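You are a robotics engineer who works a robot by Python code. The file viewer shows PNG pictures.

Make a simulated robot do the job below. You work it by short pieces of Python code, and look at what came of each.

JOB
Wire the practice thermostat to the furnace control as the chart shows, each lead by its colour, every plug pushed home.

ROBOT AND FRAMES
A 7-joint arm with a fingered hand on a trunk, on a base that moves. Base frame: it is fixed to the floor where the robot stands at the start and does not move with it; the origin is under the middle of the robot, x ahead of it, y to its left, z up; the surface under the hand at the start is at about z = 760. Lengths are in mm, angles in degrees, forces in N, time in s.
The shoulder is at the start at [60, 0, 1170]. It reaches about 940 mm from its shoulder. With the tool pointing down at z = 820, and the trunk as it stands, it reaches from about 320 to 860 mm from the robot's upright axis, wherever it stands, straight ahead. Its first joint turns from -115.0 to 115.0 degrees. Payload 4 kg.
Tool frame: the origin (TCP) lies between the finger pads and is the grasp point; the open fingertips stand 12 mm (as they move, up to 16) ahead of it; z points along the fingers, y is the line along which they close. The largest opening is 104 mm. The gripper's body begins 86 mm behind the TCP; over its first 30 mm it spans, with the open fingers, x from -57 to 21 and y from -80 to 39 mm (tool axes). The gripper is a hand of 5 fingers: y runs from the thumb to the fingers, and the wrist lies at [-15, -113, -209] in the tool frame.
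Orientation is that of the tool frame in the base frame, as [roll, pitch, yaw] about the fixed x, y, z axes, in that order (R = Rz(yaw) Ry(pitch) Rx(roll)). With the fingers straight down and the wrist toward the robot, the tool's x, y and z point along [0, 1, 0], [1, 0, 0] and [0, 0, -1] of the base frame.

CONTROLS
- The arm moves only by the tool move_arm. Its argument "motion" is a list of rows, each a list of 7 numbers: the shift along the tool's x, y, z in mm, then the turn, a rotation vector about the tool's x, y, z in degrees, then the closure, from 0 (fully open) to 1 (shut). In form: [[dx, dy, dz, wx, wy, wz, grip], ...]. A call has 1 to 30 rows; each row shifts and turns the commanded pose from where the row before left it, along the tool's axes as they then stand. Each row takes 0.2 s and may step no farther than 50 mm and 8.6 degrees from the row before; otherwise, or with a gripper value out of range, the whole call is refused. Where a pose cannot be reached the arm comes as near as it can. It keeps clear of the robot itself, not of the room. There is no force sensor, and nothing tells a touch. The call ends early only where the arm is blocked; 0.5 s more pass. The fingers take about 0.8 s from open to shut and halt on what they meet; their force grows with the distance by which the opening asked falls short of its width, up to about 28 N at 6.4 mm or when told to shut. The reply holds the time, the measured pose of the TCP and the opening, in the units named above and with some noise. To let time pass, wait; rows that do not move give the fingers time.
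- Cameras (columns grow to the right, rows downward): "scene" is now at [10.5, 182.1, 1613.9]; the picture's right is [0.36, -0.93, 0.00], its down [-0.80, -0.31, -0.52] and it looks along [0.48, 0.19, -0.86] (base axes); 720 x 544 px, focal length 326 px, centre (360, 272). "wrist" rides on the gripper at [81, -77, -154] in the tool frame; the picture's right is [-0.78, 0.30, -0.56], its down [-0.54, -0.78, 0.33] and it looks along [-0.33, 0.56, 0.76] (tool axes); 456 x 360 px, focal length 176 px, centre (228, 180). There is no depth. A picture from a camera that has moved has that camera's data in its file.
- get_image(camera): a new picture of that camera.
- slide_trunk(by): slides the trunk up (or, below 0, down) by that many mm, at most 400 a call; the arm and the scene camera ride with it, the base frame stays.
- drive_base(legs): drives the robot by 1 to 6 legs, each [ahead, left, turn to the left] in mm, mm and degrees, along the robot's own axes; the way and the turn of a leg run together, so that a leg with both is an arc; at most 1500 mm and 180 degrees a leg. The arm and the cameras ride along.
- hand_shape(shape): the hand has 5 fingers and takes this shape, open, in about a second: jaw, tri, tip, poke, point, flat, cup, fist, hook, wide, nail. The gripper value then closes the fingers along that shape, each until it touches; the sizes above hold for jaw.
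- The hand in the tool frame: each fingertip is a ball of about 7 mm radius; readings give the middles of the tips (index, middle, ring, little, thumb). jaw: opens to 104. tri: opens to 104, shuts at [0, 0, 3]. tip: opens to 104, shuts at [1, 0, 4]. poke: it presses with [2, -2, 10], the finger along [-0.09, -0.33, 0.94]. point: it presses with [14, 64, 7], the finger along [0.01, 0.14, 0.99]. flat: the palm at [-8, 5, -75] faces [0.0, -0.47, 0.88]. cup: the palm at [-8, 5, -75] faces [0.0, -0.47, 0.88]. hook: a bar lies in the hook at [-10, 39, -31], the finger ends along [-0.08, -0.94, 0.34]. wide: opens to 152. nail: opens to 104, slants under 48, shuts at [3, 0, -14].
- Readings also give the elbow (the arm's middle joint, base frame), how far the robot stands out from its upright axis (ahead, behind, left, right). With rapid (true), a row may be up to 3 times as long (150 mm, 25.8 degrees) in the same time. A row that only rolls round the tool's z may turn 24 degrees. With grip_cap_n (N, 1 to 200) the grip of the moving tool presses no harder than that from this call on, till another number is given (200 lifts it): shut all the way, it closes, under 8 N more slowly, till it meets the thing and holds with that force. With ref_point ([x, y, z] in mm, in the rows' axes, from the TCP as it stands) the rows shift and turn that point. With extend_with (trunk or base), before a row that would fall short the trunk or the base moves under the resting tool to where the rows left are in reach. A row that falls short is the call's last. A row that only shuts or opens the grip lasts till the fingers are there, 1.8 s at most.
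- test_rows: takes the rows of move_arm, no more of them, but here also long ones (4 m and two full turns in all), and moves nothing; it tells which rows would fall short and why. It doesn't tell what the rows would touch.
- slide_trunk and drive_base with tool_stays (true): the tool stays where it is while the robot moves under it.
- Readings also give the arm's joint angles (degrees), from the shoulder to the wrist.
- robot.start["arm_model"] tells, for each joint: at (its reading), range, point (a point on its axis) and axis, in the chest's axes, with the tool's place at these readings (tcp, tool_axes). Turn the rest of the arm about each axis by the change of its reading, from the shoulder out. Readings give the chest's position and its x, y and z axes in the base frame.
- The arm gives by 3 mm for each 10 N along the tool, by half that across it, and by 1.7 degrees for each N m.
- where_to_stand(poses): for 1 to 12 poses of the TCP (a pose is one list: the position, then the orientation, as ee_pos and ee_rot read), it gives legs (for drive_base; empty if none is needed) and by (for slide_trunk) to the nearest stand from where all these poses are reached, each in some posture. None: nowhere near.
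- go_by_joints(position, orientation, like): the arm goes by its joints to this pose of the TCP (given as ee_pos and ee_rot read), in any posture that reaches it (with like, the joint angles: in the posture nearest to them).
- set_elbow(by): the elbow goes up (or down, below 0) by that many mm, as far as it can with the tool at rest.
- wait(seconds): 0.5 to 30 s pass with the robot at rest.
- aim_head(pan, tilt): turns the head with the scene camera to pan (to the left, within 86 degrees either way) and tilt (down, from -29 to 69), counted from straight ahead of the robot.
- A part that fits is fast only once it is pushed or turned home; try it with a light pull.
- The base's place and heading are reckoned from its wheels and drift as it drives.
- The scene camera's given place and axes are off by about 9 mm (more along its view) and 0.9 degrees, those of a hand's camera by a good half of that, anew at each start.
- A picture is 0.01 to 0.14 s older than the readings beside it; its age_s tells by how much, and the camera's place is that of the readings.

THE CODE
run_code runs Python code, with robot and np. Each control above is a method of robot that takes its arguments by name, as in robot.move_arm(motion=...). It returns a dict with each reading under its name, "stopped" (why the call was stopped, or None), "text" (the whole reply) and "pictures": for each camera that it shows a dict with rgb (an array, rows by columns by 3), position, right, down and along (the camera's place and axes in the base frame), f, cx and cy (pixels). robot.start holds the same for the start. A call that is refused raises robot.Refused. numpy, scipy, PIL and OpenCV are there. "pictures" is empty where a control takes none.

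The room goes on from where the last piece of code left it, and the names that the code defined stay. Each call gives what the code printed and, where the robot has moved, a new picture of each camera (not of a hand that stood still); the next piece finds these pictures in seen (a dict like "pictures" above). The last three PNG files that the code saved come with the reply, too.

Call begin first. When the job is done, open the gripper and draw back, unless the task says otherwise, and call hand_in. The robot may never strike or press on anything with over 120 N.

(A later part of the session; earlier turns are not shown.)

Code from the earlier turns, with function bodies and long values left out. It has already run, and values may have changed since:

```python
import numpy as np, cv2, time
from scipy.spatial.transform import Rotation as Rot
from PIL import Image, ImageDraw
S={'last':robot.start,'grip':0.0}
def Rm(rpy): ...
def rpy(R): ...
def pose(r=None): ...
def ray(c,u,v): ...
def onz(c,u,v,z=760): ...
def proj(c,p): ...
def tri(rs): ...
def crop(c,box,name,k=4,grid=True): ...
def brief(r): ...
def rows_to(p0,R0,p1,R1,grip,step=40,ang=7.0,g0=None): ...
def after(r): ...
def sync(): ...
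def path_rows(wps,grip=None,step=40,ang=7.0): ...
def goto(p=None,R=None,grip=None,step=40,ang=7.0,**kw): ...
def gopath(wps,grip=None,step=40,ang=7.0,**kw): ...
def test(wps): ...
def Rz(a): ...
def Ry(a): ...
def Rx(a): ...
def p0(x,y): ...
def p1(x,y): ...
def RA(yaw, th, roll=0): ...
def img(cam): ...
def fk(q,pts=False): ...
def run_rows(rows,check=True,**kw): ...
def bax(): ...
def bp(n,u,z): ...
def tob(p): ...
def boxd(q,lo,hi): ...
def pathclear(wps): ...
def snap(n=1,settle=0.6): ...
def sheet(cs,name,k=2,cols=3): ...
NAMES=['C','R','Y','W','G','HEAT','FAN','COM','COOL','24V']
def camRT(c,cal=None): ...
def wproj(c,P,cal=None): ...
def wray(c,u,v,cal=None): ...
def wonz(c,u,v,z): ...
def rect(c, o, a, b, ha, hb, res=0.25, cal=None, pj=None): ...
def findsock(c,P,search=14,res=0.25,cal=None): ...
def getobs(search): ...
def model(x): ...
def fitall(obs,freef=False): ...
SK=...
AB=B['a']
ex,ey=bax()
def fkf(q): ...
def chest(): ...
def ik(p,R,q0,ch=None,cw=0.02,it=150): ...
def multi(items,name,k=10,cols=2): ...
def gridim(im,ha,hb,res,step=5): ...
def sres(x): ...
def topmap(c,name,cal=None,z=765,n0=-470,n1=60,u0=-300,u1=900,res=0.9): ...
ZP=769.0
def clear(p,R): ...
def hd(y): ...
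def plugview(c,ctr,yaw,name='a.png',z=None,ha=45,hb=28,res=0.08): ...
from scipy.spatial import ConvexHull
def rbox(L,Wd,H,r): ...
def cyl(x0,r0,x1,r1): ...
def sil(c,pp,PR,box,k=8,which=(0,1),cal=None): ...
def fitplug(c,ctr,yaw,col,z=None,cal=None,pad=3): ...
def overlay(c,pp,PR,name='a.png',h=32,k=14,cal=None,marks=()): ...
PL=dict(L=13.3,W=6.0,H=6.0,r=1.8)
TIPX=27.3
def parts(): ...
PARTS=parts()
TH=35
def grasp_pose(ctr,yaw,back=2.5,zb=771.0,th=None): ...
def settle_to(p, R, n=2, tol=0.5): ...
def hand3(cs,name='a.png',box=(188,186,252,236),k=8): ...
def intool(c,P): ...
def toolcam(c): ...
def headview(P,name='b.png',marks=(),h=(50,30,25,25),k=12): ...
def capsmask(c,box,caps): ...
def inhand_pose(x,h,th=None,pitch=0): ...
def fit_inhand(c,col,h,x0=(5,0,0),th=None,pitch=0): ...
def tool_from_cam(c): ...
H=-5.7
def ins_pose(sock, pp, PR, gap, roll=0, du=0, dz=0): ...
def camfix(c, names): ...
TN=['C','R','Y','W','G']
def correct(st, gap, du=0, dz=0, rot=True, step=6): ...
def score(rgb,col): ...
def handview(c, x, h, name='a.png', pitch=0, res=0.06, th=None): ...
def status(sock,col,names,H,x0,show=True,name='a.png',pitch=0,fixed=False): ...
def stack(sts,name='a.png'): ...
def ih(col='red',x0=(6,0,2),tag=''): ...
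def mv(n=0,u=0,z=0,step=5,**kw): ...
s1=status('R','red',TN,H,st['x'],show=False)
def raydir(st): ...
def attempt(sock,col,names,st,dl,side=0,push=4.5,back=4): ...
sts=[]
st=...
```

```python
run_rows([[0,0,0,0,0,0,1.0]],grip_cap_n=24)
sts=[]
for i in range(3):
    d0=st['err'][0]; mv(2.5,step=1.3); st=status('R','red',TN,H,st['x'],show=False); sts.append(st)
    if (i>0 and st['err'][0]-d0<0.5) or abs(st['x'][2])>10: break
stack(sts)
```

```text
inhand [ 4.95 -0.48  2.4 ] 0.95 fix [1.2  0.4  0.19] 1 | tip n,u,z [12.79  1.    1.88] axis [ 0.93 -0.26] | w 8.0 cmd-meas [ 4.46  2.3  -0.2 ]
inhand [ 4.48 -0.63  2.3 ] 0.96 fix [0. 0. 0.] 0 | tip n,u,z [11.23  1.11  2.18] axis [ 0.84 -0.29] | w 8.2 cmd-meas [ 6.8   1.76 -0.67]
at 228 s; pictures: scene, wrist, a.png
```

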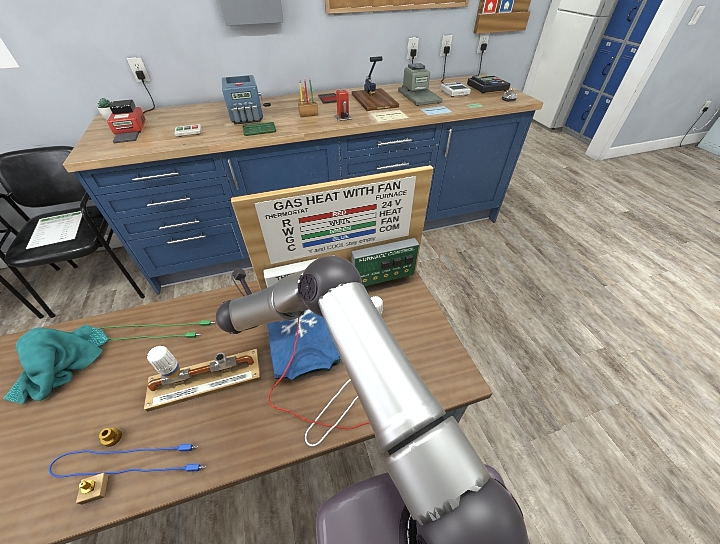

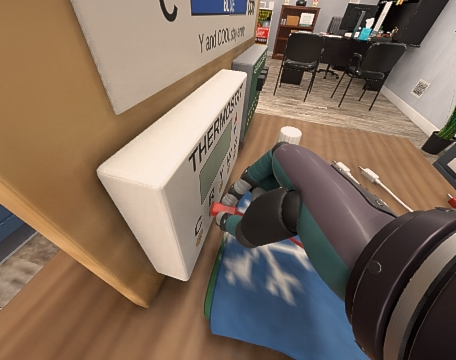

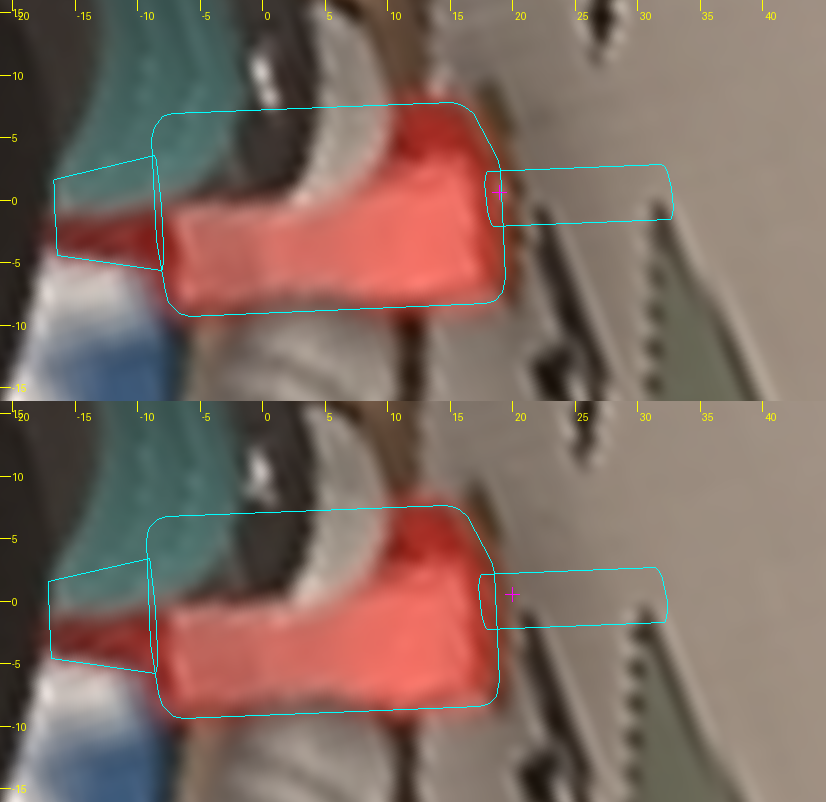

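```python
mv(2,step=1); s1=status('R','red',TN,H,st['x'],show=False)
mv(-8.5,step=2); s2=status('R','red',TN,H,s1['x'],show=False)
stack([s1,s2])
```

```text
inhand [ 4.17 -0.47  1.78] 0.96 fix [ 0.46  0.45 -0.07] 1 | tip n,u,z [13.64  0.95  1.51] axis [ 0.2  -0.41] | w 8.7 cmd-meas [ 6.56  2.16 -0.17]
inhand [ 6.46 -0.36  1.02] 0.95 fix [1.23 0.21 0.29] 1 | tip n,u,z [13.38  0.7   2.54] axis [-0.41  0.12] | w 8.7 cmd-meas [ 1.4   1.87 -0.57]
at 231 s; pictures: scene, wrist, a.png
```

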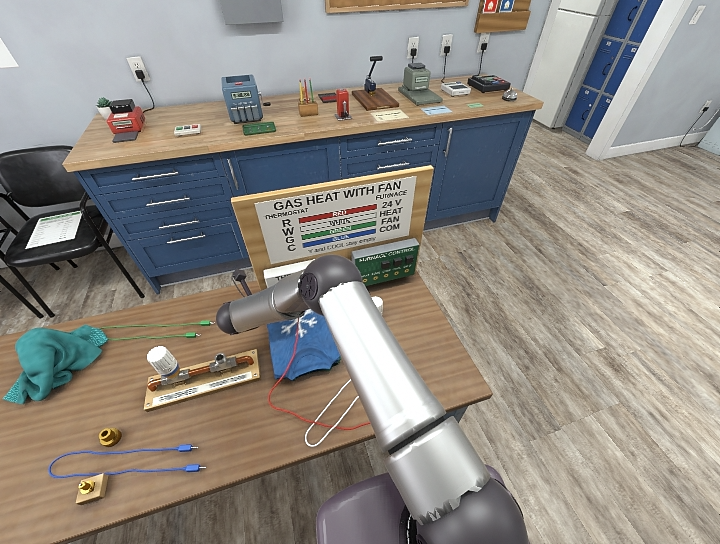

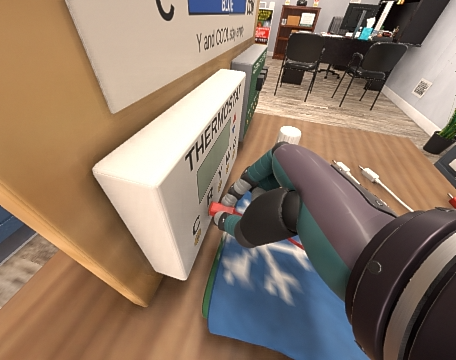

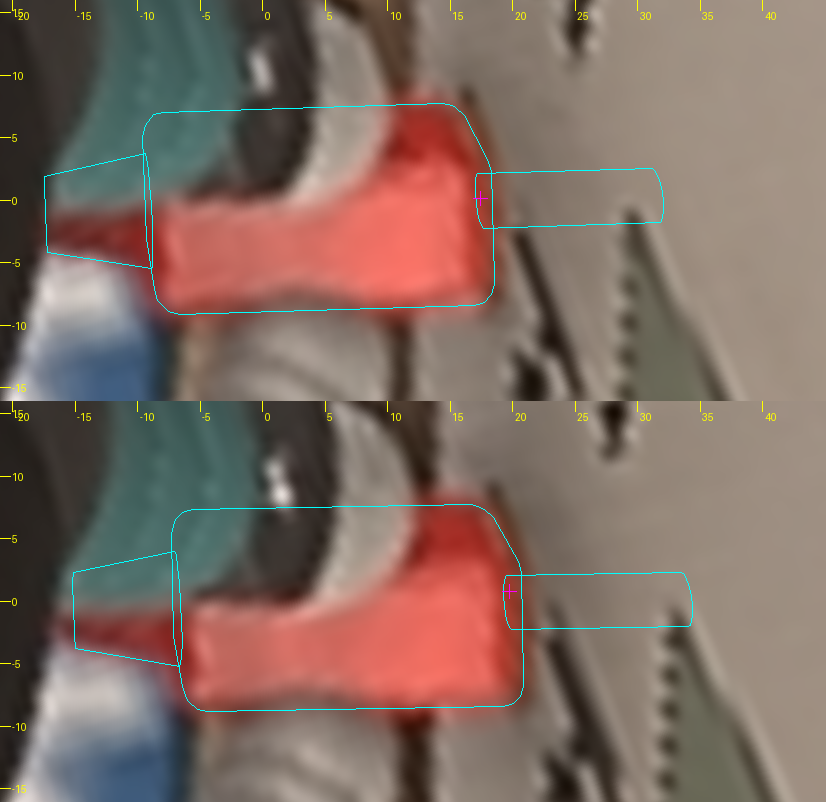

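```python
r=run_rows([[0,0,0,0,0,0,0.8]]); brief(r); c=snap(3); REL=c
tc=toolcam(c); Rg=np.eye(3)
im=gridim(rect(tc,[0,0,-30],[0,-1,0],[0,0,1],70,55,0.2),70,55,0.2); im.save('b.png')
r=run_rows([[0,0,-8,0,0,0,0.8]]*2); mv(-12,0,25,step=10)
def seat(c,sock,name=None):
    # view laid on the level of the socket axis; board face at 0
    d,ob=camfix(c,NAMES); o=SK[sock]-d-ex*20
    im=Image.fromarray(rect(c,o,ex,-ey,32,18,0.1)); dd=ImageDraw.Draw(im); Rc,t=camRT(c)
    pp=SK[sock]-d-ex*PL['L']
    for P_ in PARTS[:2]:
        Q=pp+P_@(Rz(AB)@Rx(ROLLS.get(sock,0))).T; Q=t+(Q-t)*((o[2]-t[2])/(Q[:,2]-t[2]))[:,None]
        uv=np.c_[((Q-o)@ex+32)/0.1,(-(Q-o)@ey+18)/0.1]; hv=uv[ConvexHull(uv).vertices]; dd.line([tuple(q) for q in hv]+[tuple(hv[0])],fill=(0,255,255))
    dd.text((5,5),sock,fill=(255,255,0))
    if name: im.save(name)
    return np.array(im)
ROLLS={'R':-10}
c=snap(3); seat(c,'R','a.png');
```

```text
t 232.0 pos [682.9, 206.6, 831.5] rot [167.6, -34.7, 12.3] w 23.2 stop None 
  J [-18.3, 78.2, 32.3, 62.5, 82.9, -81.9, -5.1] elbow [384.8, 109.1, 1196.9]
at 235 s; pictures: scene, wrist, b.png, a.png
```

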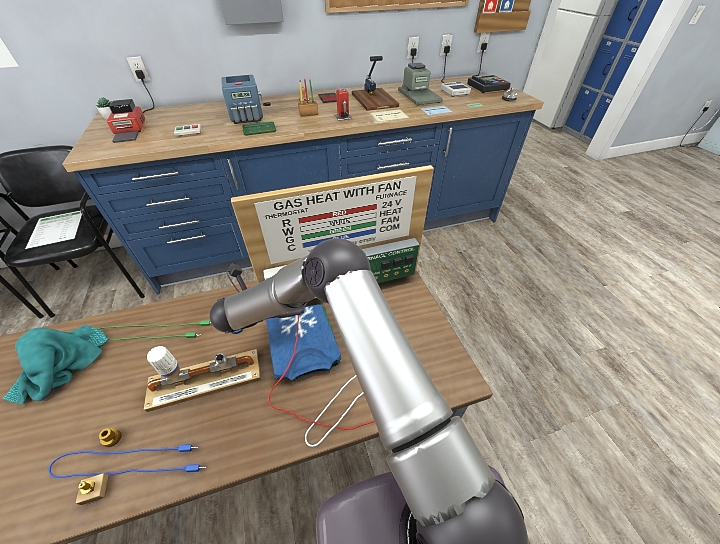

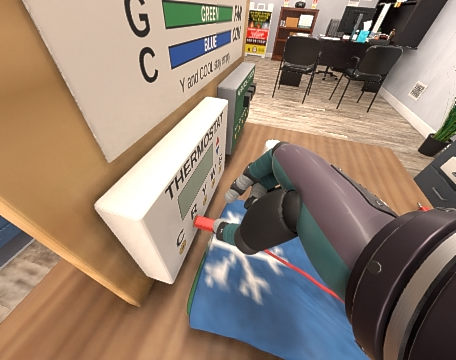

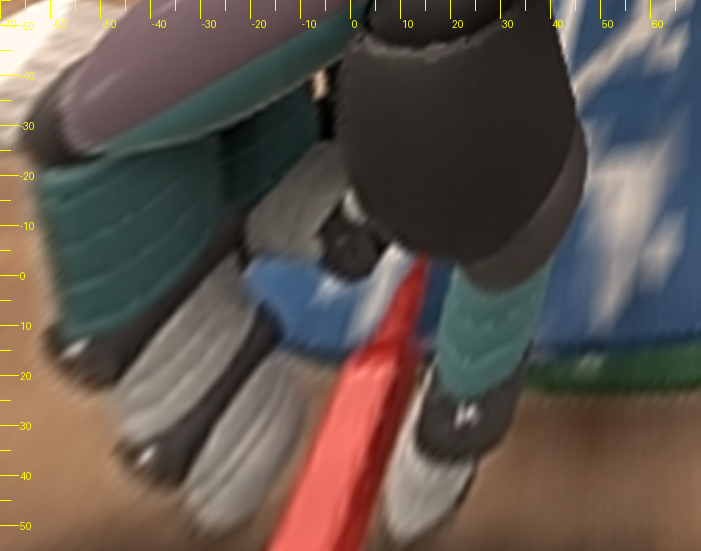

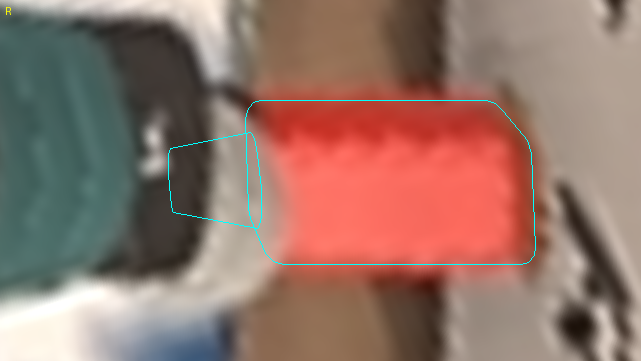

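```python
def overview(park=True,name='a.png',**kw):
    s=img('scene'); topmap(s,name,**kw); return s
v=[(bp(-110,150,930),RA(AB,35,-5)),([520,-130,950],RA(-30,35))]
print(pathclear(v)); r=gopath(v); brief(r)
r=after(robot.aim_head(pan=5,tilt=50))
s=overview(u1=700,res=0.75)
```

```text
{'board': 67, 'units': 40, 'shirt': 62, 'cap': 127, 'valve': 101, 'vhead': 172, 'table': 100}
t 237.9 pos [521.8, -136.2, 949.5] rot [179.9, -34.8, -29.8] w 23.2 stop None 
  J [23.6, 42.2, 34.7, 109.8, 98.0, -73.0, 12.5] elbow [274.4, -94.2, 1384.0]
at 239 s; pictures: scene, wrist, a.png
```

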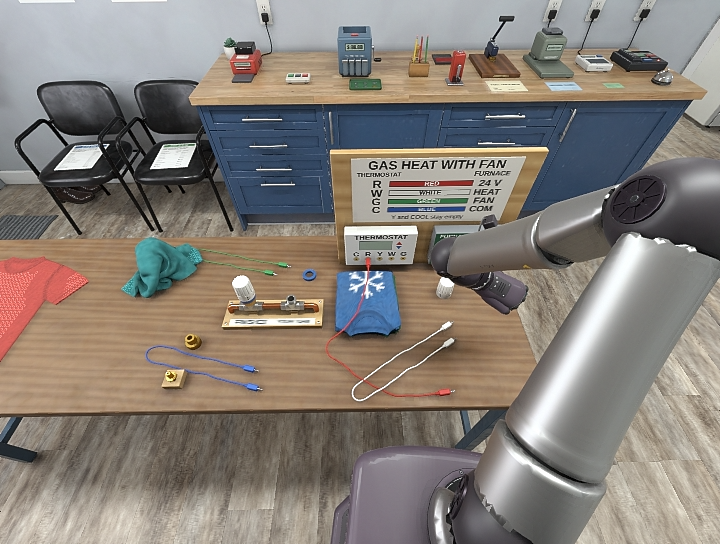

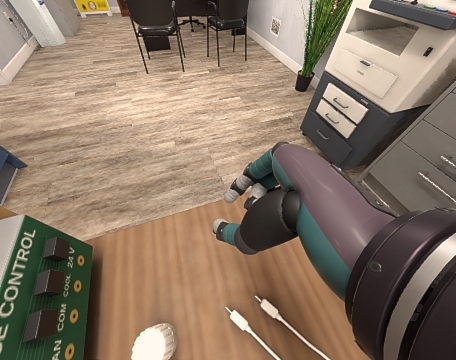

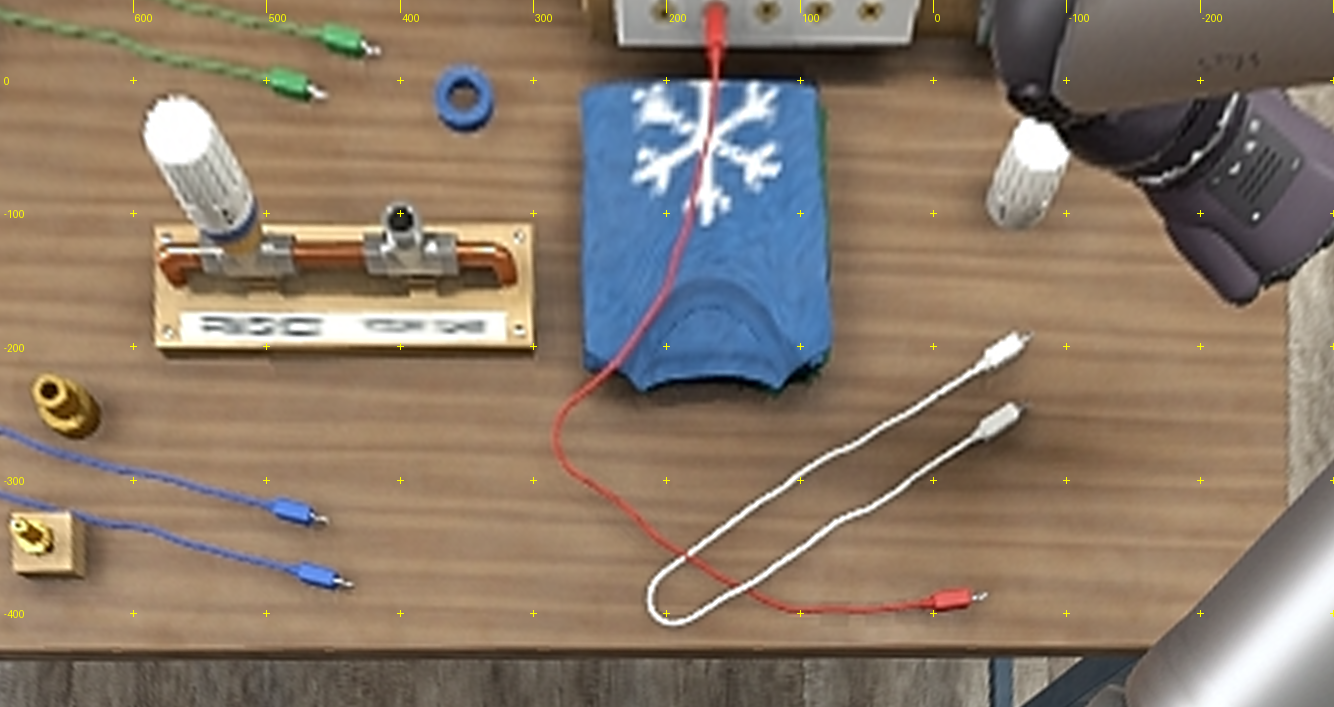

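```python
def campose(n=2):
    return tool_from_cam(snap(1,0.5))
def hover(ctr,yaw,col,via=(),grip=0.72):
    ctr=np.array([ctr[0],ctr[1],ZP]); gp,gR=grasp_pose(ctr,yaw)
    hp=gp+[0,0,22]-hd(yaw)*28+hd(yaw+90)*8
    v=list(via)+[(hp+[0,0,50],gR),(hp,gR)]; pc=pathclear(v); print(pc); t=test(v)['text'].split('\n')[0]; print(t)
    assert t.startswith('every') and min(pc.values())>5
    gopath(v,grip=grip,step=30); c=snap(3)
    ctr,yaw,sc=fitplug(c,ctr,yaw,col); print('plug',ctr,tob(ctr),round(yaw,1),round(sc,2))
    return c,ctr,yaw
def straddle(ctr,yaw,col,grip=0.76):
    gp,gR=grasp_pose(ctr,yaw)
    gopath([(gp+[0,0,22],gR),(gp+[0,0,7],gR)],grip=grip,step=15); c=snap(3)
    ctr2,yaw2,sc=fitplug(c,ctr,yaw,col) if col!='white' else (ctr,yaw,0)
    p,R=tool_from_cam(c); print('plug',ctr2,round(yaw2,1),round(sc,2),'hand off',p-gp-[0,0,7])
    overlay(c,ctr2,Rz(yaw2),h=40,k=9,marks=[p+R@c['tips'][0],p+R@c['tips'][4]])
    return c,ctr2,yaw2
c,ctr,yaw=hover(bp(-202,-52,ZP),AB-56,'white'); overlay(c,ctr,Rz(yaw),name='b.png',k=9)
c,ctr,yaw=straddle(ctr,yaw,'white'); brief(S['last'])
```

```text
{'board': 154, 'units': 134, 'shirt': 47, 'cap': 82, 'valve': 139, 'vhead': 292, 'table': 21}
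every row is in reach
plug [521.93 -34.75 769.  ] [-207.15  -51.57  769.  ] -54.6 0.83
plug [521.93 -34.75 769.  ] -54.6 0 hand off [ 0.47 -2.77  0.49]
t 243.5 pos [519.8, -34.3, 779.9] rot [179.5, -35.2, -54.2] w 23.9 stop None 
  J [4.6, 74.5, 30.7, 82.4, 110.4, -85.6, 35.6] elbow [394.8, -25.0, 1220.5]
at 244 s; pictures: scene, wrist, b.png, a.png
```

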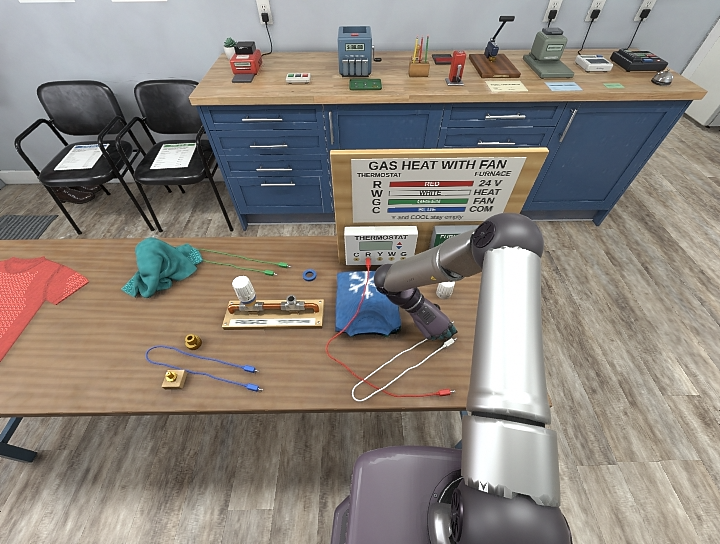

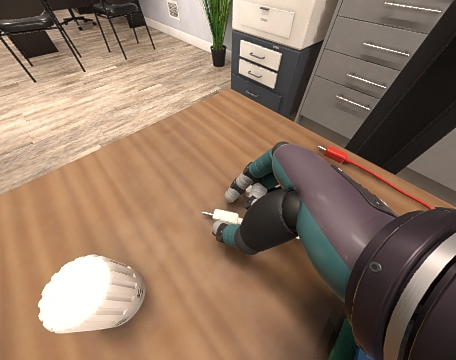

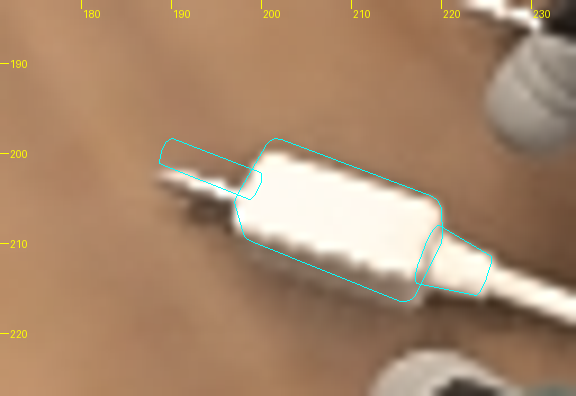

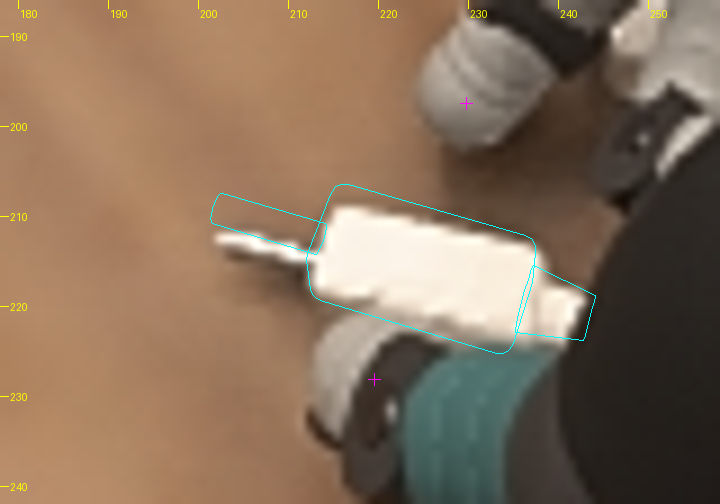

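```python
top=PARTS[0][PARTS[0][:,2]>=PL['H']-PL['r']*0.6]
PARTS_W=PARTS+[top]
_sil=sil
def sil(c,pp,PR,box,k=8,which=None,cal=None):
    which=which or S.get('which',(0,1))
    x0,y0,x1,y1=box; m=np.zeros(((y1-y0)*k,(x1-x0)*k),np.uint8)
    for i in which:
        uv=(wproj(c,pp+PARTS_W[i]@PR.T,cal)-[x0,y0])*k-0.5
        h=cv2.convexHull(np.round(uv*16).astype(np.int32)); cv2.fillConvexPoly(m,h,255,cv2.LINE_AA,4)
    m=cv2.resize(m.astype(np.float32)/255,(x1-x0,y1-y0),interpolation=cv2.INTER_AREA)
    return cv2.GaussianBlur(m,(0,0),0.6)
S['which']=(3,1)
def trim(n=2,gain=0.7):
    # pull my record of the commanded place toward what the readings say (free air only)
    c=snap(1,0.5); m=0.5*(tool_from_cam(c)[0]+c['ee'][0]); p,R=S['cmd']
    Rm_=tool_from_cam(c)[1]; dR=Rot.from_matrix(Rm_@R.T).as_rotvec()*gain
    S['cmd']=(p+gain*(m-p),Rot.from_rotvec(dR).as_matrix()@R)
trim(gain=0.9)
def fit_open(c,ctr,yaw,col):
    # plug on the table between the open fingers: fit in the grasp frame with the thumb masked
    p,R=tool_from_cam(c); Rg=RA(0,TH); Rw=R@Rg.T; q=Rw.T@(np.array(ctr)-p); yw=np.degrees(np.arctan2(Rw[1,0],Rw[0,0]))
    x_,sc=fit_inhand(c,col,q[2],(q[0],q[1],yaw-yw)); 
    return p+Rw@np.array([x_[0],x_[1],q[2]]),yw+x_[2],sc
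ctr,yaw,sc=fit_open(c,ctr+hd(yaw+90)*2,yaw+2,'white'); print(ctr,yaw,sc)
def straddle(ctr,yaw,col,grip=0.76,first=True):
    gp,gR=grasp_pose(ctr,yaw)
    gopath(([(gp+[0,0,22],gR)] if first else [])+[(gp+[0,0,7],gR)],grip=grip,step=15); c=snap(3)
    ctr2,yaw2,sc=fit_open(c,ctr,yaw,col)
    p,R=tool_from_cam(c); print('plug',ctr2,round(yaw2,1),round(sc,2),'hand off',p-gp-[0,0,7])
    overlay(c,ctr2,Rz(yaw2),h=40,k=9,marks=[p+R@c['tips'][0],p+R@c['tips'][4]])
    return c,ctr2,yaw2
c,ctr,yaw=straddle(ctr,yaw,'white',first=False)
```

```text
[524.08 -34.1  769.  ] -50.57601653263456 0.9086129426740046
plug [523.61 -33.92 769.  ] -50.2 0.94 hand off [-0.19 -1.46 -1.05]
at 245 s; pictures: scene, wrist, a.png
```

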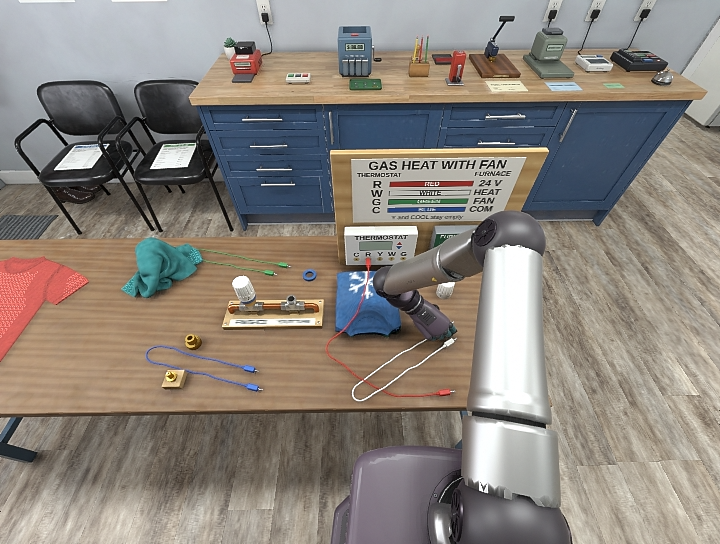

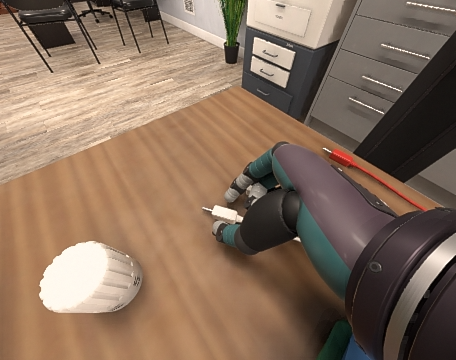

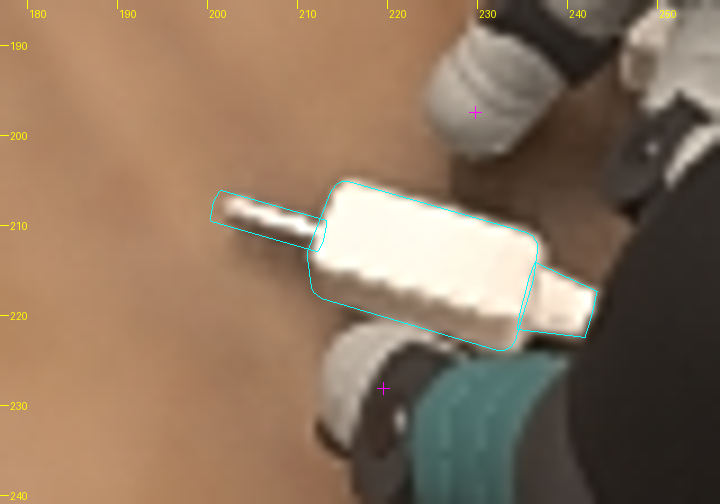

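```python
def close_on(c,ctr,yaw,col,cap=7):
    global H
    p,R=tool_from_cam(c); gp,gR=grasp_pose(ctr,yaw)
    d=gp-p; pc=S['cmd'][0]; dz=gp[2]-(p[2]+c['ee'][0][2]+pc[2])/3
    goto(pc+[d[0],d[1],0],gR); goto(S['cmd'][0]+[0,0,dz],step=3.5); g0=snap(1,0.5)
    run_rows([[0,0,0,0,0,0,1.0]],grip_cap_n=cap); g=snap(3,0.8)
    zs=[tool_from_cam(g0)[0][2],g0['ee'][0][2],S['cmd'][0][2]]; H=ZP-np.mean(zs)
    x0,sc=fit_inhand(g,col,H,(5,0,0)); print('z',np.round(zs,1),'H',round(H,2),'closed',x0,round(sc,2),'w',S['last']['width'],g['tips'][0],g['tips'][4])
    goto(S['cmd'][0]+[0,0,10],step=4); goto(S['cmd'][0]+[0,0,25],step=10); g2=snap(3,0.5)
    x1,sc=fit_inhand(g2,col,H,x0); print('lifted',x1,round(sc,2),'w',S['last']['width'],g2['tips'][0],g2['tips'][4])
    Image.fromarray(np.vstack([np.array(handview(g,x0,H,None,res=0.09)),np.array(handview(g2,x1,H,None,res=0.09))])).save('a.png')
    return x1
x_=close_on(c,ctr,yaw,'white')
```

```text
z [773.9 774.3 773.9] H -5.02 closed [4.97 0.48 3.06] 0.92 w 7.4 [ 1.7 11.9  4.2] [  0.3 -12.7   3.5]
lifted [4.99 0.46 3.48] 0.91 w 7.4 [ 1.7 11.9  4.2] [  0.3 -12.7   3.5]
at 252 s; pictures: scene, wrist, a.png
```

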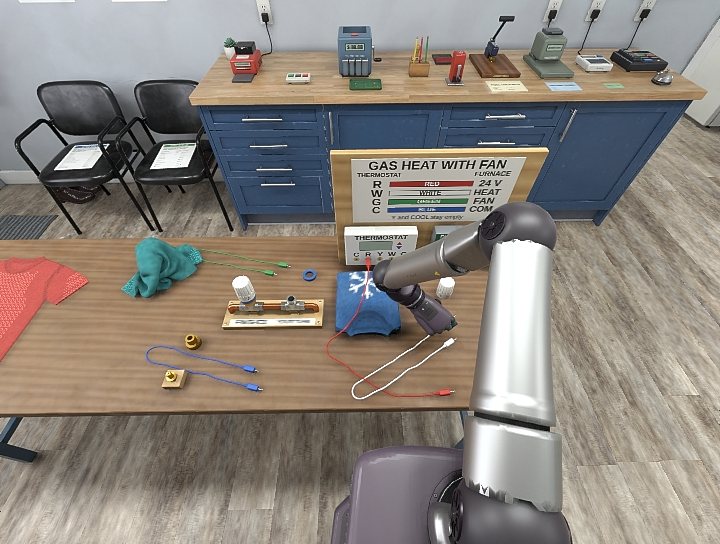

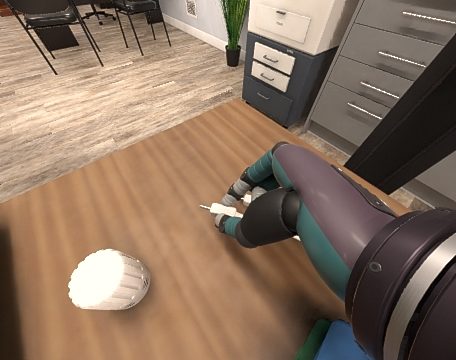

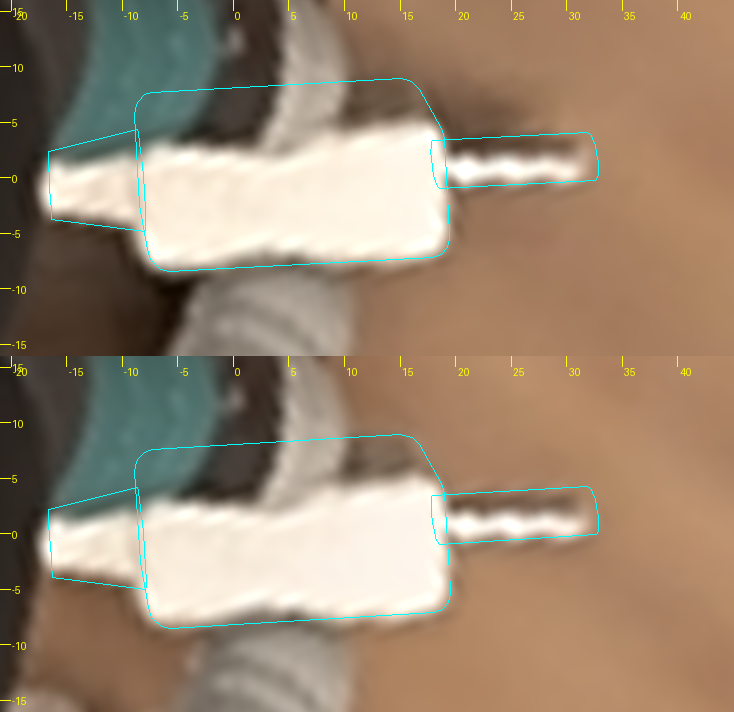

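```python
def carry(sock,x_,col,names,roll,via,gap=14):
    pp,PR=inhand_pose(x_,H); tp,tR=ins_pose(sock,pp,PR,gap,roll); ROLLS[sock]=roll
    v=list(via)+[(tp+[0,0,35]-ex*25,tR),(tp+[0,0,5]-ex*6,tR),(tp,tR)]
    pc=pathclear(v); t=test(v)['text'].split('\n')[0]; print(pc,t); assert t.startswith('every') and min(pc.values())>=4
    gopath(v[:-2],step=18,ang=5); gopath(v[-2:],step=10); brief(S['last'])
    return status(sock,col,names,H,x_)
st=carry('W',x_,'white',TN,-10,[(bp(-200,0,880),RA(-30,35))])
```

```text
{'board': 61, 'units': 34, 'shirt': 13, 'cap': 71, 'valve': 94, 'vhead': 208, 'table': 46} every row is in reach
t 257.1 pos [664.1, 126.6, 831.0] rot [168.0, -35.2, 9.9] w 8.1 stop None 
  J [-10.9, 72.5, 29.3, 76.6, 81.5, -78.0, 2.7] elbow [389.2, 60.3, 1228.9]
inhand [5.44 1.36 1.15] 0.83 fix [ 0.13  0.78 -0.25] 4 | tip n,u,z [-14.19  -1.99   1.09] axis [-2.41  0.67] | w 8.1 cmd-meas [ 0.91  2.46 -1.15]
at 258 s; pictures: scene, wrist, a.png
```

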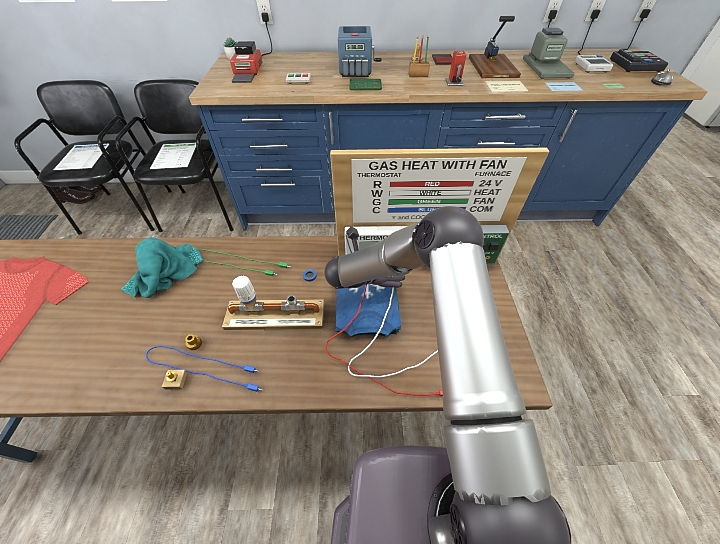

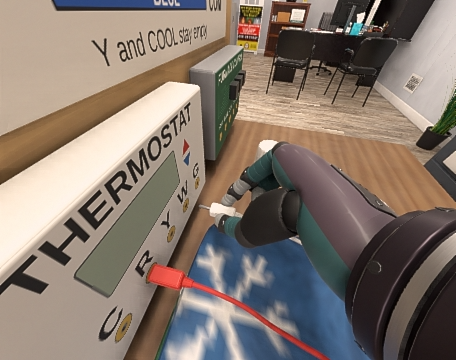

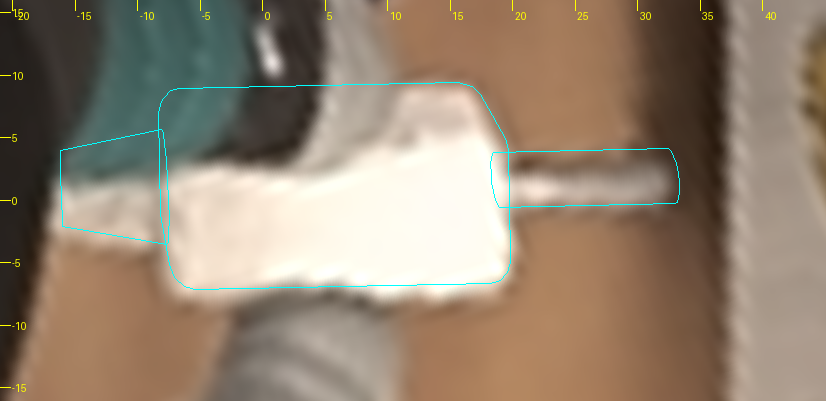

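```python
S['which']=(0,1); st=status('W','white',TN,H,st['x'])
im1=seat(st['c'],'R'); im2=np.array(crop(st['c'],(135,255,199,291),'b.png',10))
Image.fromarray(np.vstack([im1[:,:640],im2])).save('b.png')
```

```text
inhand [ 5.43  0.74 -0.3 ] 0.89 fix [ 0.17  0.79 -0.41] 4 | tip n,u,z [-14.26  -3.25   1.13] axis [-3.85  0.91] | w 8.1 cmd-meas [ 0.93  2.44 -1.13]
at 258 s; pictures: scene, wrist, a.png, b.png
```

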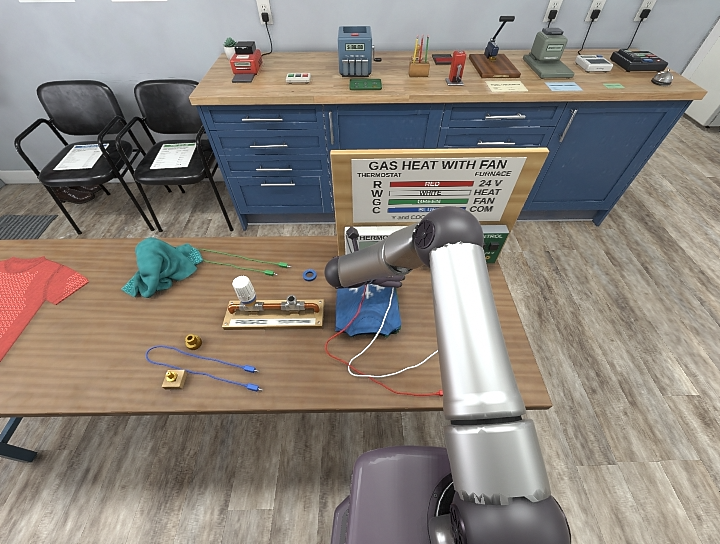

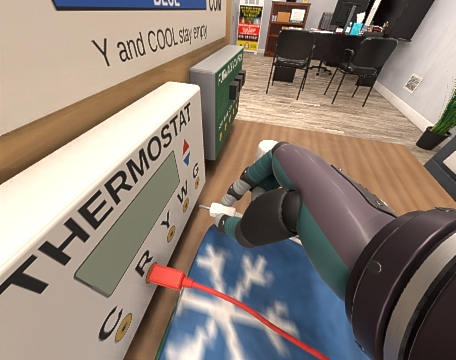

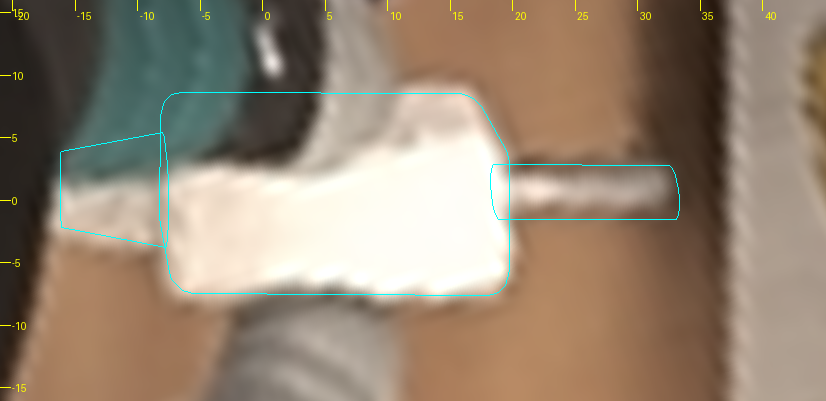

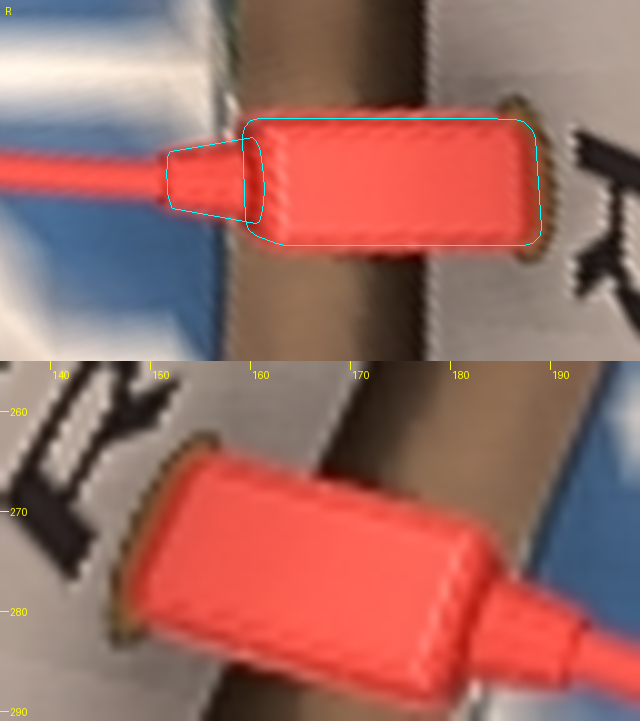

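```python
PL=dict(L=13.3,W=6.4,H=6.4,r=1.8); PARTS=parts(); PARTS_W=PARTS+[PARTS[0][PARTS[0][:,2]>=PL['H']-PL['r']*0.6]]
def aim(sock,col,names,st,dl,side=0,gap=1.5,rot=False,n=3):
    for i in range(n):
        rd=raydir(st); off=rd*dl+np.array([rd[1],-rd[0]])*side
        e=st['err']-[-gap,off[0],off[1]]
        if i>0 and np.linalg.norm(e[1:])<0.45 and abs(e[0])<1.5: break
        correct(st,gap,off[0],off[1],rot=rot and i==0,step=3); s=status(sock,col,names,H,st['x'],show=False)
        assert abs(s['x'][2]-st['x'][2])<6 and abs(s['x'][0]-st['x'][0])<3, 'plug moved or bad fit'
        st=s
    return st
def tryin(sock,col,names,st,dls,side=0):
    sts=[]
    for k,dl in enumerate(dls):
        if st['err'][0]>-1.0: mv(-5.5,step=3); st=status(sock,col,names,H,st['x'],show=False)
        st=aim(sock,col,names,st,dl,side,gap=2.0)
        if k==0: sts.append(st)
        mv(3.2-st['err'][0],step=1.5); st=status(sock,col,names,H,st['x'],show=False); sts.append(st)
        print('== try',dl,'depth',round(st['err'][0],2))
        if st['err'][0]>1.7: break
    stack(sts[-3:]); return st
st=aim('W','white',TN,st,0.8,gap=7,rot=True,n=1)
st=tryin('W','white',TN,st,[0.8,2.2,-0.6])
```

```text
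inhand [ 5.22  1.49 -4.46] 0.92 fix [ 0.1  -0.7  -0.71] 4 | tip n,u,z [-7.43 -0.07  0.29] axis [-3.87  0.41] | w 9.2 cmd-meas [ 0.81  0.4  -1.04]
inhand [ 4.9   1.54 -3.2 ] 0.91 fix [0.44 1.05 0.02] 4 | tip n,u,z [-1.05  1.18  0.36] axis [-2.76  0.21] | w 9.1 cmd-meas [ 0.12  1.94 -0.11]
inhand [ 4.78  1.64 -2.48] 0.9 fix [ 1.11  0.18 -1.49] 4 | tip n,u,z [-2.25  0.4   1.27] axis [-2.    0.04] | w 9.1 cmd-meas [ 0.83  1.5  -2.32]
inhand [ 4.79  1.58 -2.22] 0.9 fix [ 1.09  0.18 -1.4 ] 4 | tip n,u,z [-2.25  0.48  1.35] axis [-1.75  0.  ] | w 9.1 cmd-meas [ 1.07  1.54 -2.93]
inhand [ 4.53  1.35 -3.25] 0.86 fix [ 0.24  0.8  -0.59] 4 | tip n,u,z [2.56 0.25 1.31] axis [-2.81  0.23] | w 9.1 cmd-meas [ 0.66  1.74 -1.92]
== try 0.8 depth 2.56
at 264 s; pictures: scene, wrist, a.png
```

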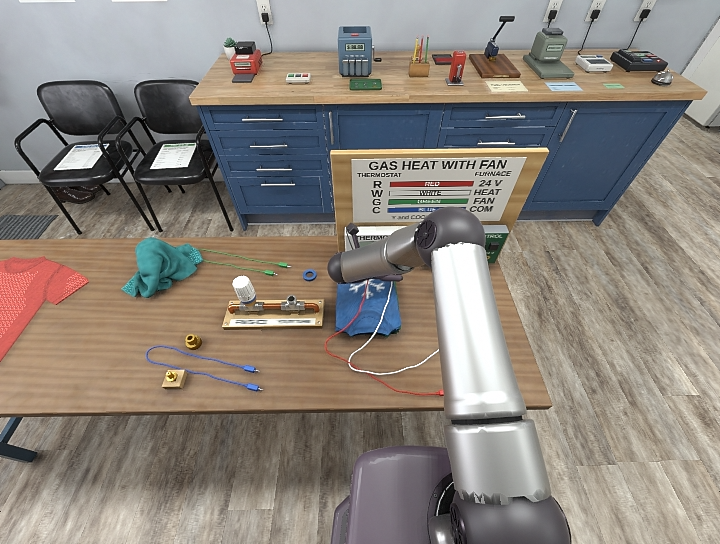

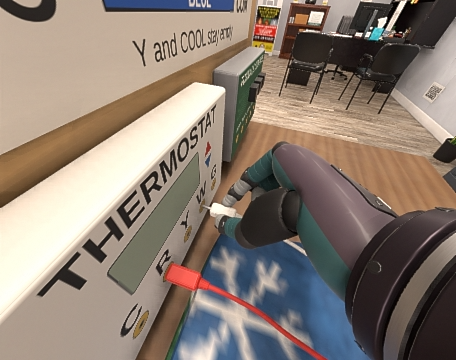

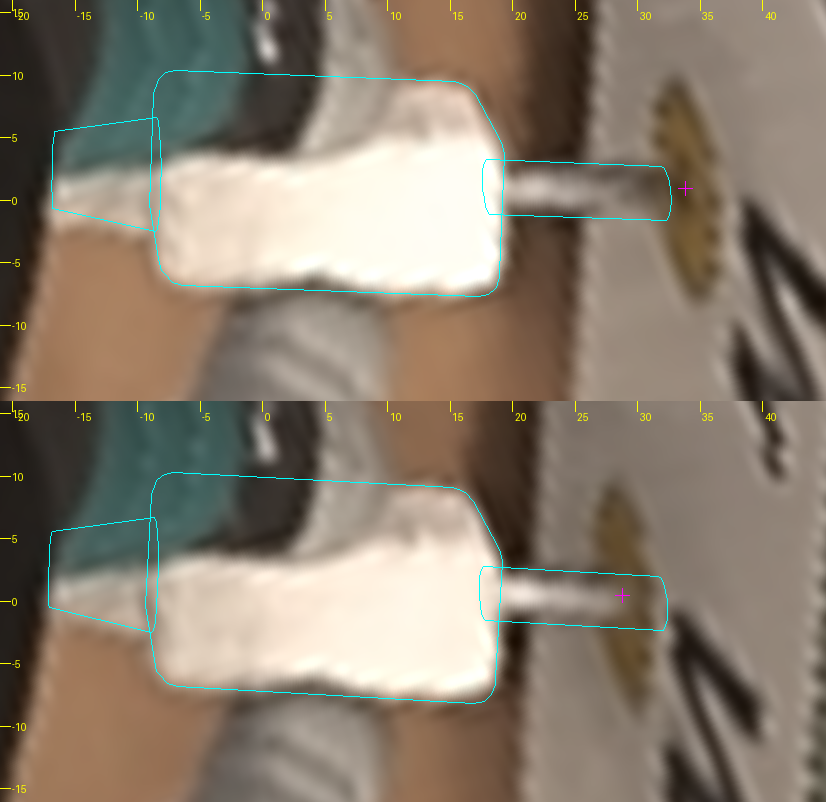

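```python
def pushhome(sock,col,names,st):
    sts=[]; total=13.5-st['err'][0]+8.0; done=0
    for d,cap in [(2,10),(4,16),(4,20),(4,24),(2.5,24),(None,24)]:
        d=total-done if d is None else d
        if d<0.3: break
        run_rows([[0,0,0,0,0,0,1.0]],grip_cap_n=cap); mv(d,step=1.5,check=False); done+=d
        s=status(sock,col,names,H,st['x'],show=False); sts.append(s)
        if abs(s['x'][2])>12 or s['x'][0]<st['x'][0]-3: print('!! plug shifts'); st=s; break
        st=s
    stack([sts[len(sts)//2-1]]+sts[-2:]); return st
st=pushhome('W','white',TN,st)
```

```text
inhand [ 4.22  0.84 -1.6 ] 0.85 fix [ 0.22  0.55 -0.37] 4 | tip n,u,z [3.55 0.3  1.6 ] axis [-1.1  -0.25] | w 7.5 cmd-meas [ 1.32  1.76 -2.15]
inhand [ 5.13 -0.19 -0.3 ] 0.86 fix [ 0.6   0.11 -1.36] 4 | tip n,u,z [ 6.93 -0.62  0.56] axis [-0.1  -0.31] | w 7.9 cmd-meas [ 3.21  1.62 -1.95]
inhand [ 3.99  0.56 -4.53] 0.9 fix [1.25 0.61 0.05] 3 | tip n,u,z [ 9.26 -0.84  0.92] axis [-4.09  0.23] | w 7.2 cmd-meas [ 4.36  1.13 -0.76]
inhand [ 3.75  0.58 -4.9 ] 0.9 fix [ 1.27  0.38 -0.65] 2 | tip n,u,z [12.79 -0.79  1.91] axis [-4.4   0.38] | w 7.0 cmd-meas [ 4.57  0.7  -2.39]
inhand [ 3.17  0.59 -3.95] 0.88 fix [-0.12 -0.22 -1.03] 2 | tip n,u,z [12.98 -0.45  1.74] axis [-3.59  0.08] | w 7.0 cmd-meas [ 4.86  0.32 -2.74]
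inhand [ 2.42  0.72 -3.46] 0.89 fix [-0.05 -0.24 -0.31] 2 | tip n,u,z [13.   -0.07  1.84] axis [-3.19  0.01] | w 7.0 cmd-meas [ 6.61  0.22 -2.17]
at 276 s; pictures: scene, wrist, a.png
```

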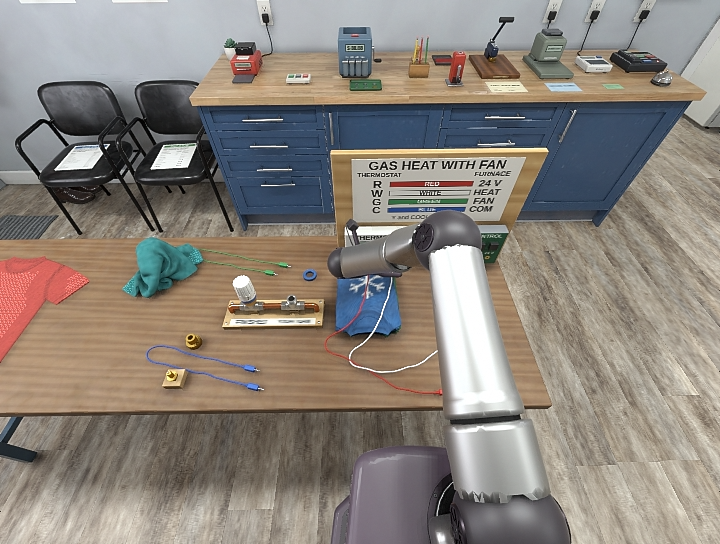

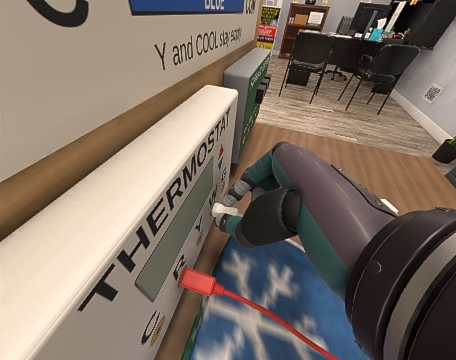

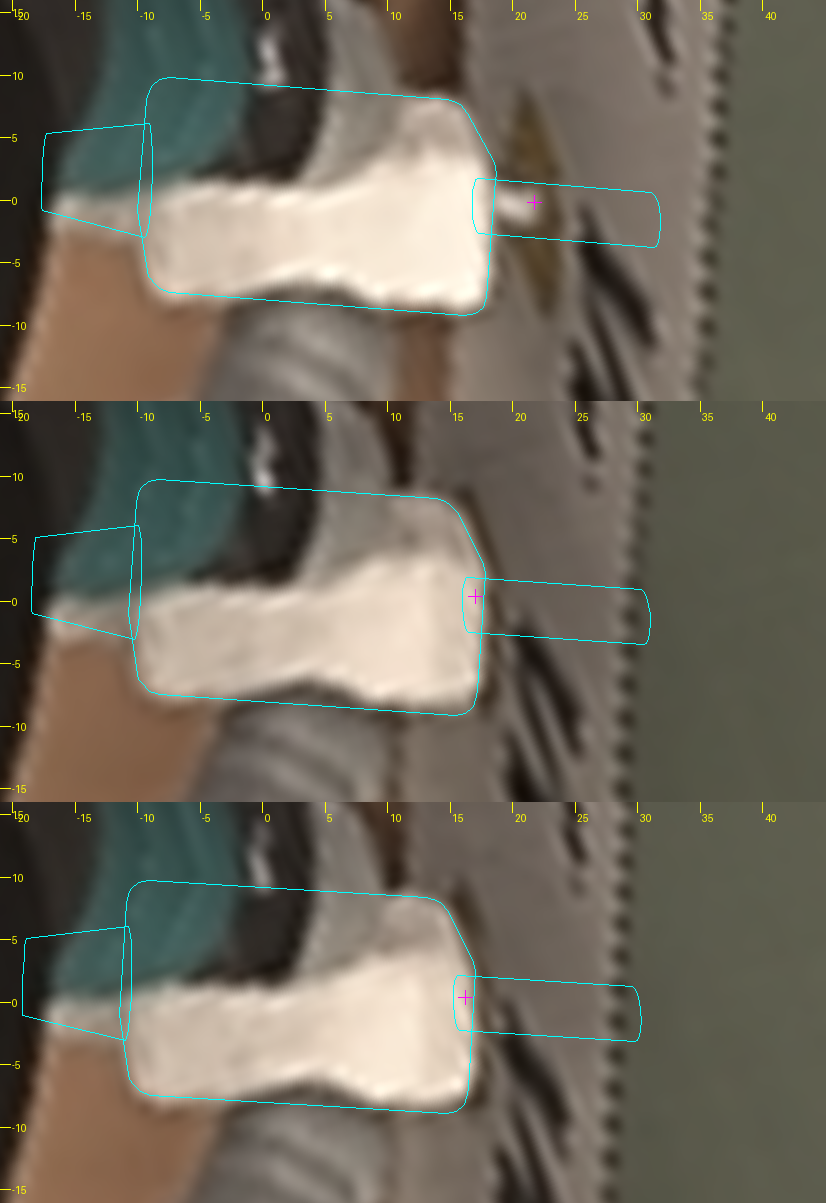

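```python
def release(sock,back=7,g=0.8):
    mv(-back,step=2,check=False); run_rows([[0,0,0,0,0,0,g]],check=False); robot.wait(seconds=0.5)
    run_rows([[0,0,-7,0,0,0,g]]*3); mv(-22,0,12,step=10); c=snap(3); seat(c,sock,'b.png'); trim(); return c
c=release('W')
v=[(bp(-110,60,930),RA(AB,35,-5)),([500,-200,980],RA(-30,35))]
print(pathclear(v)); r=gopath(v); brief(r)
s=overview(u1=500,res=0.75)
```

```text
{'board': 76, 'units': 49, 'shirt': 53, 'cap': 107, 'valve': 136, 'vhead': 237, 'table': 91}
t 284.7 pos [497.2, -200.6, 978.6] rot [-179.3, -35.1, -30.6] w 21.5 stop None 
  J [30.1, 33.5, 29.5, 114.3, 97.8, -63.4, 6.3] elbow [225.5, -97.2, 1418.1]
at 285 s; pictures: scene, wrist, b.png, a.png
```

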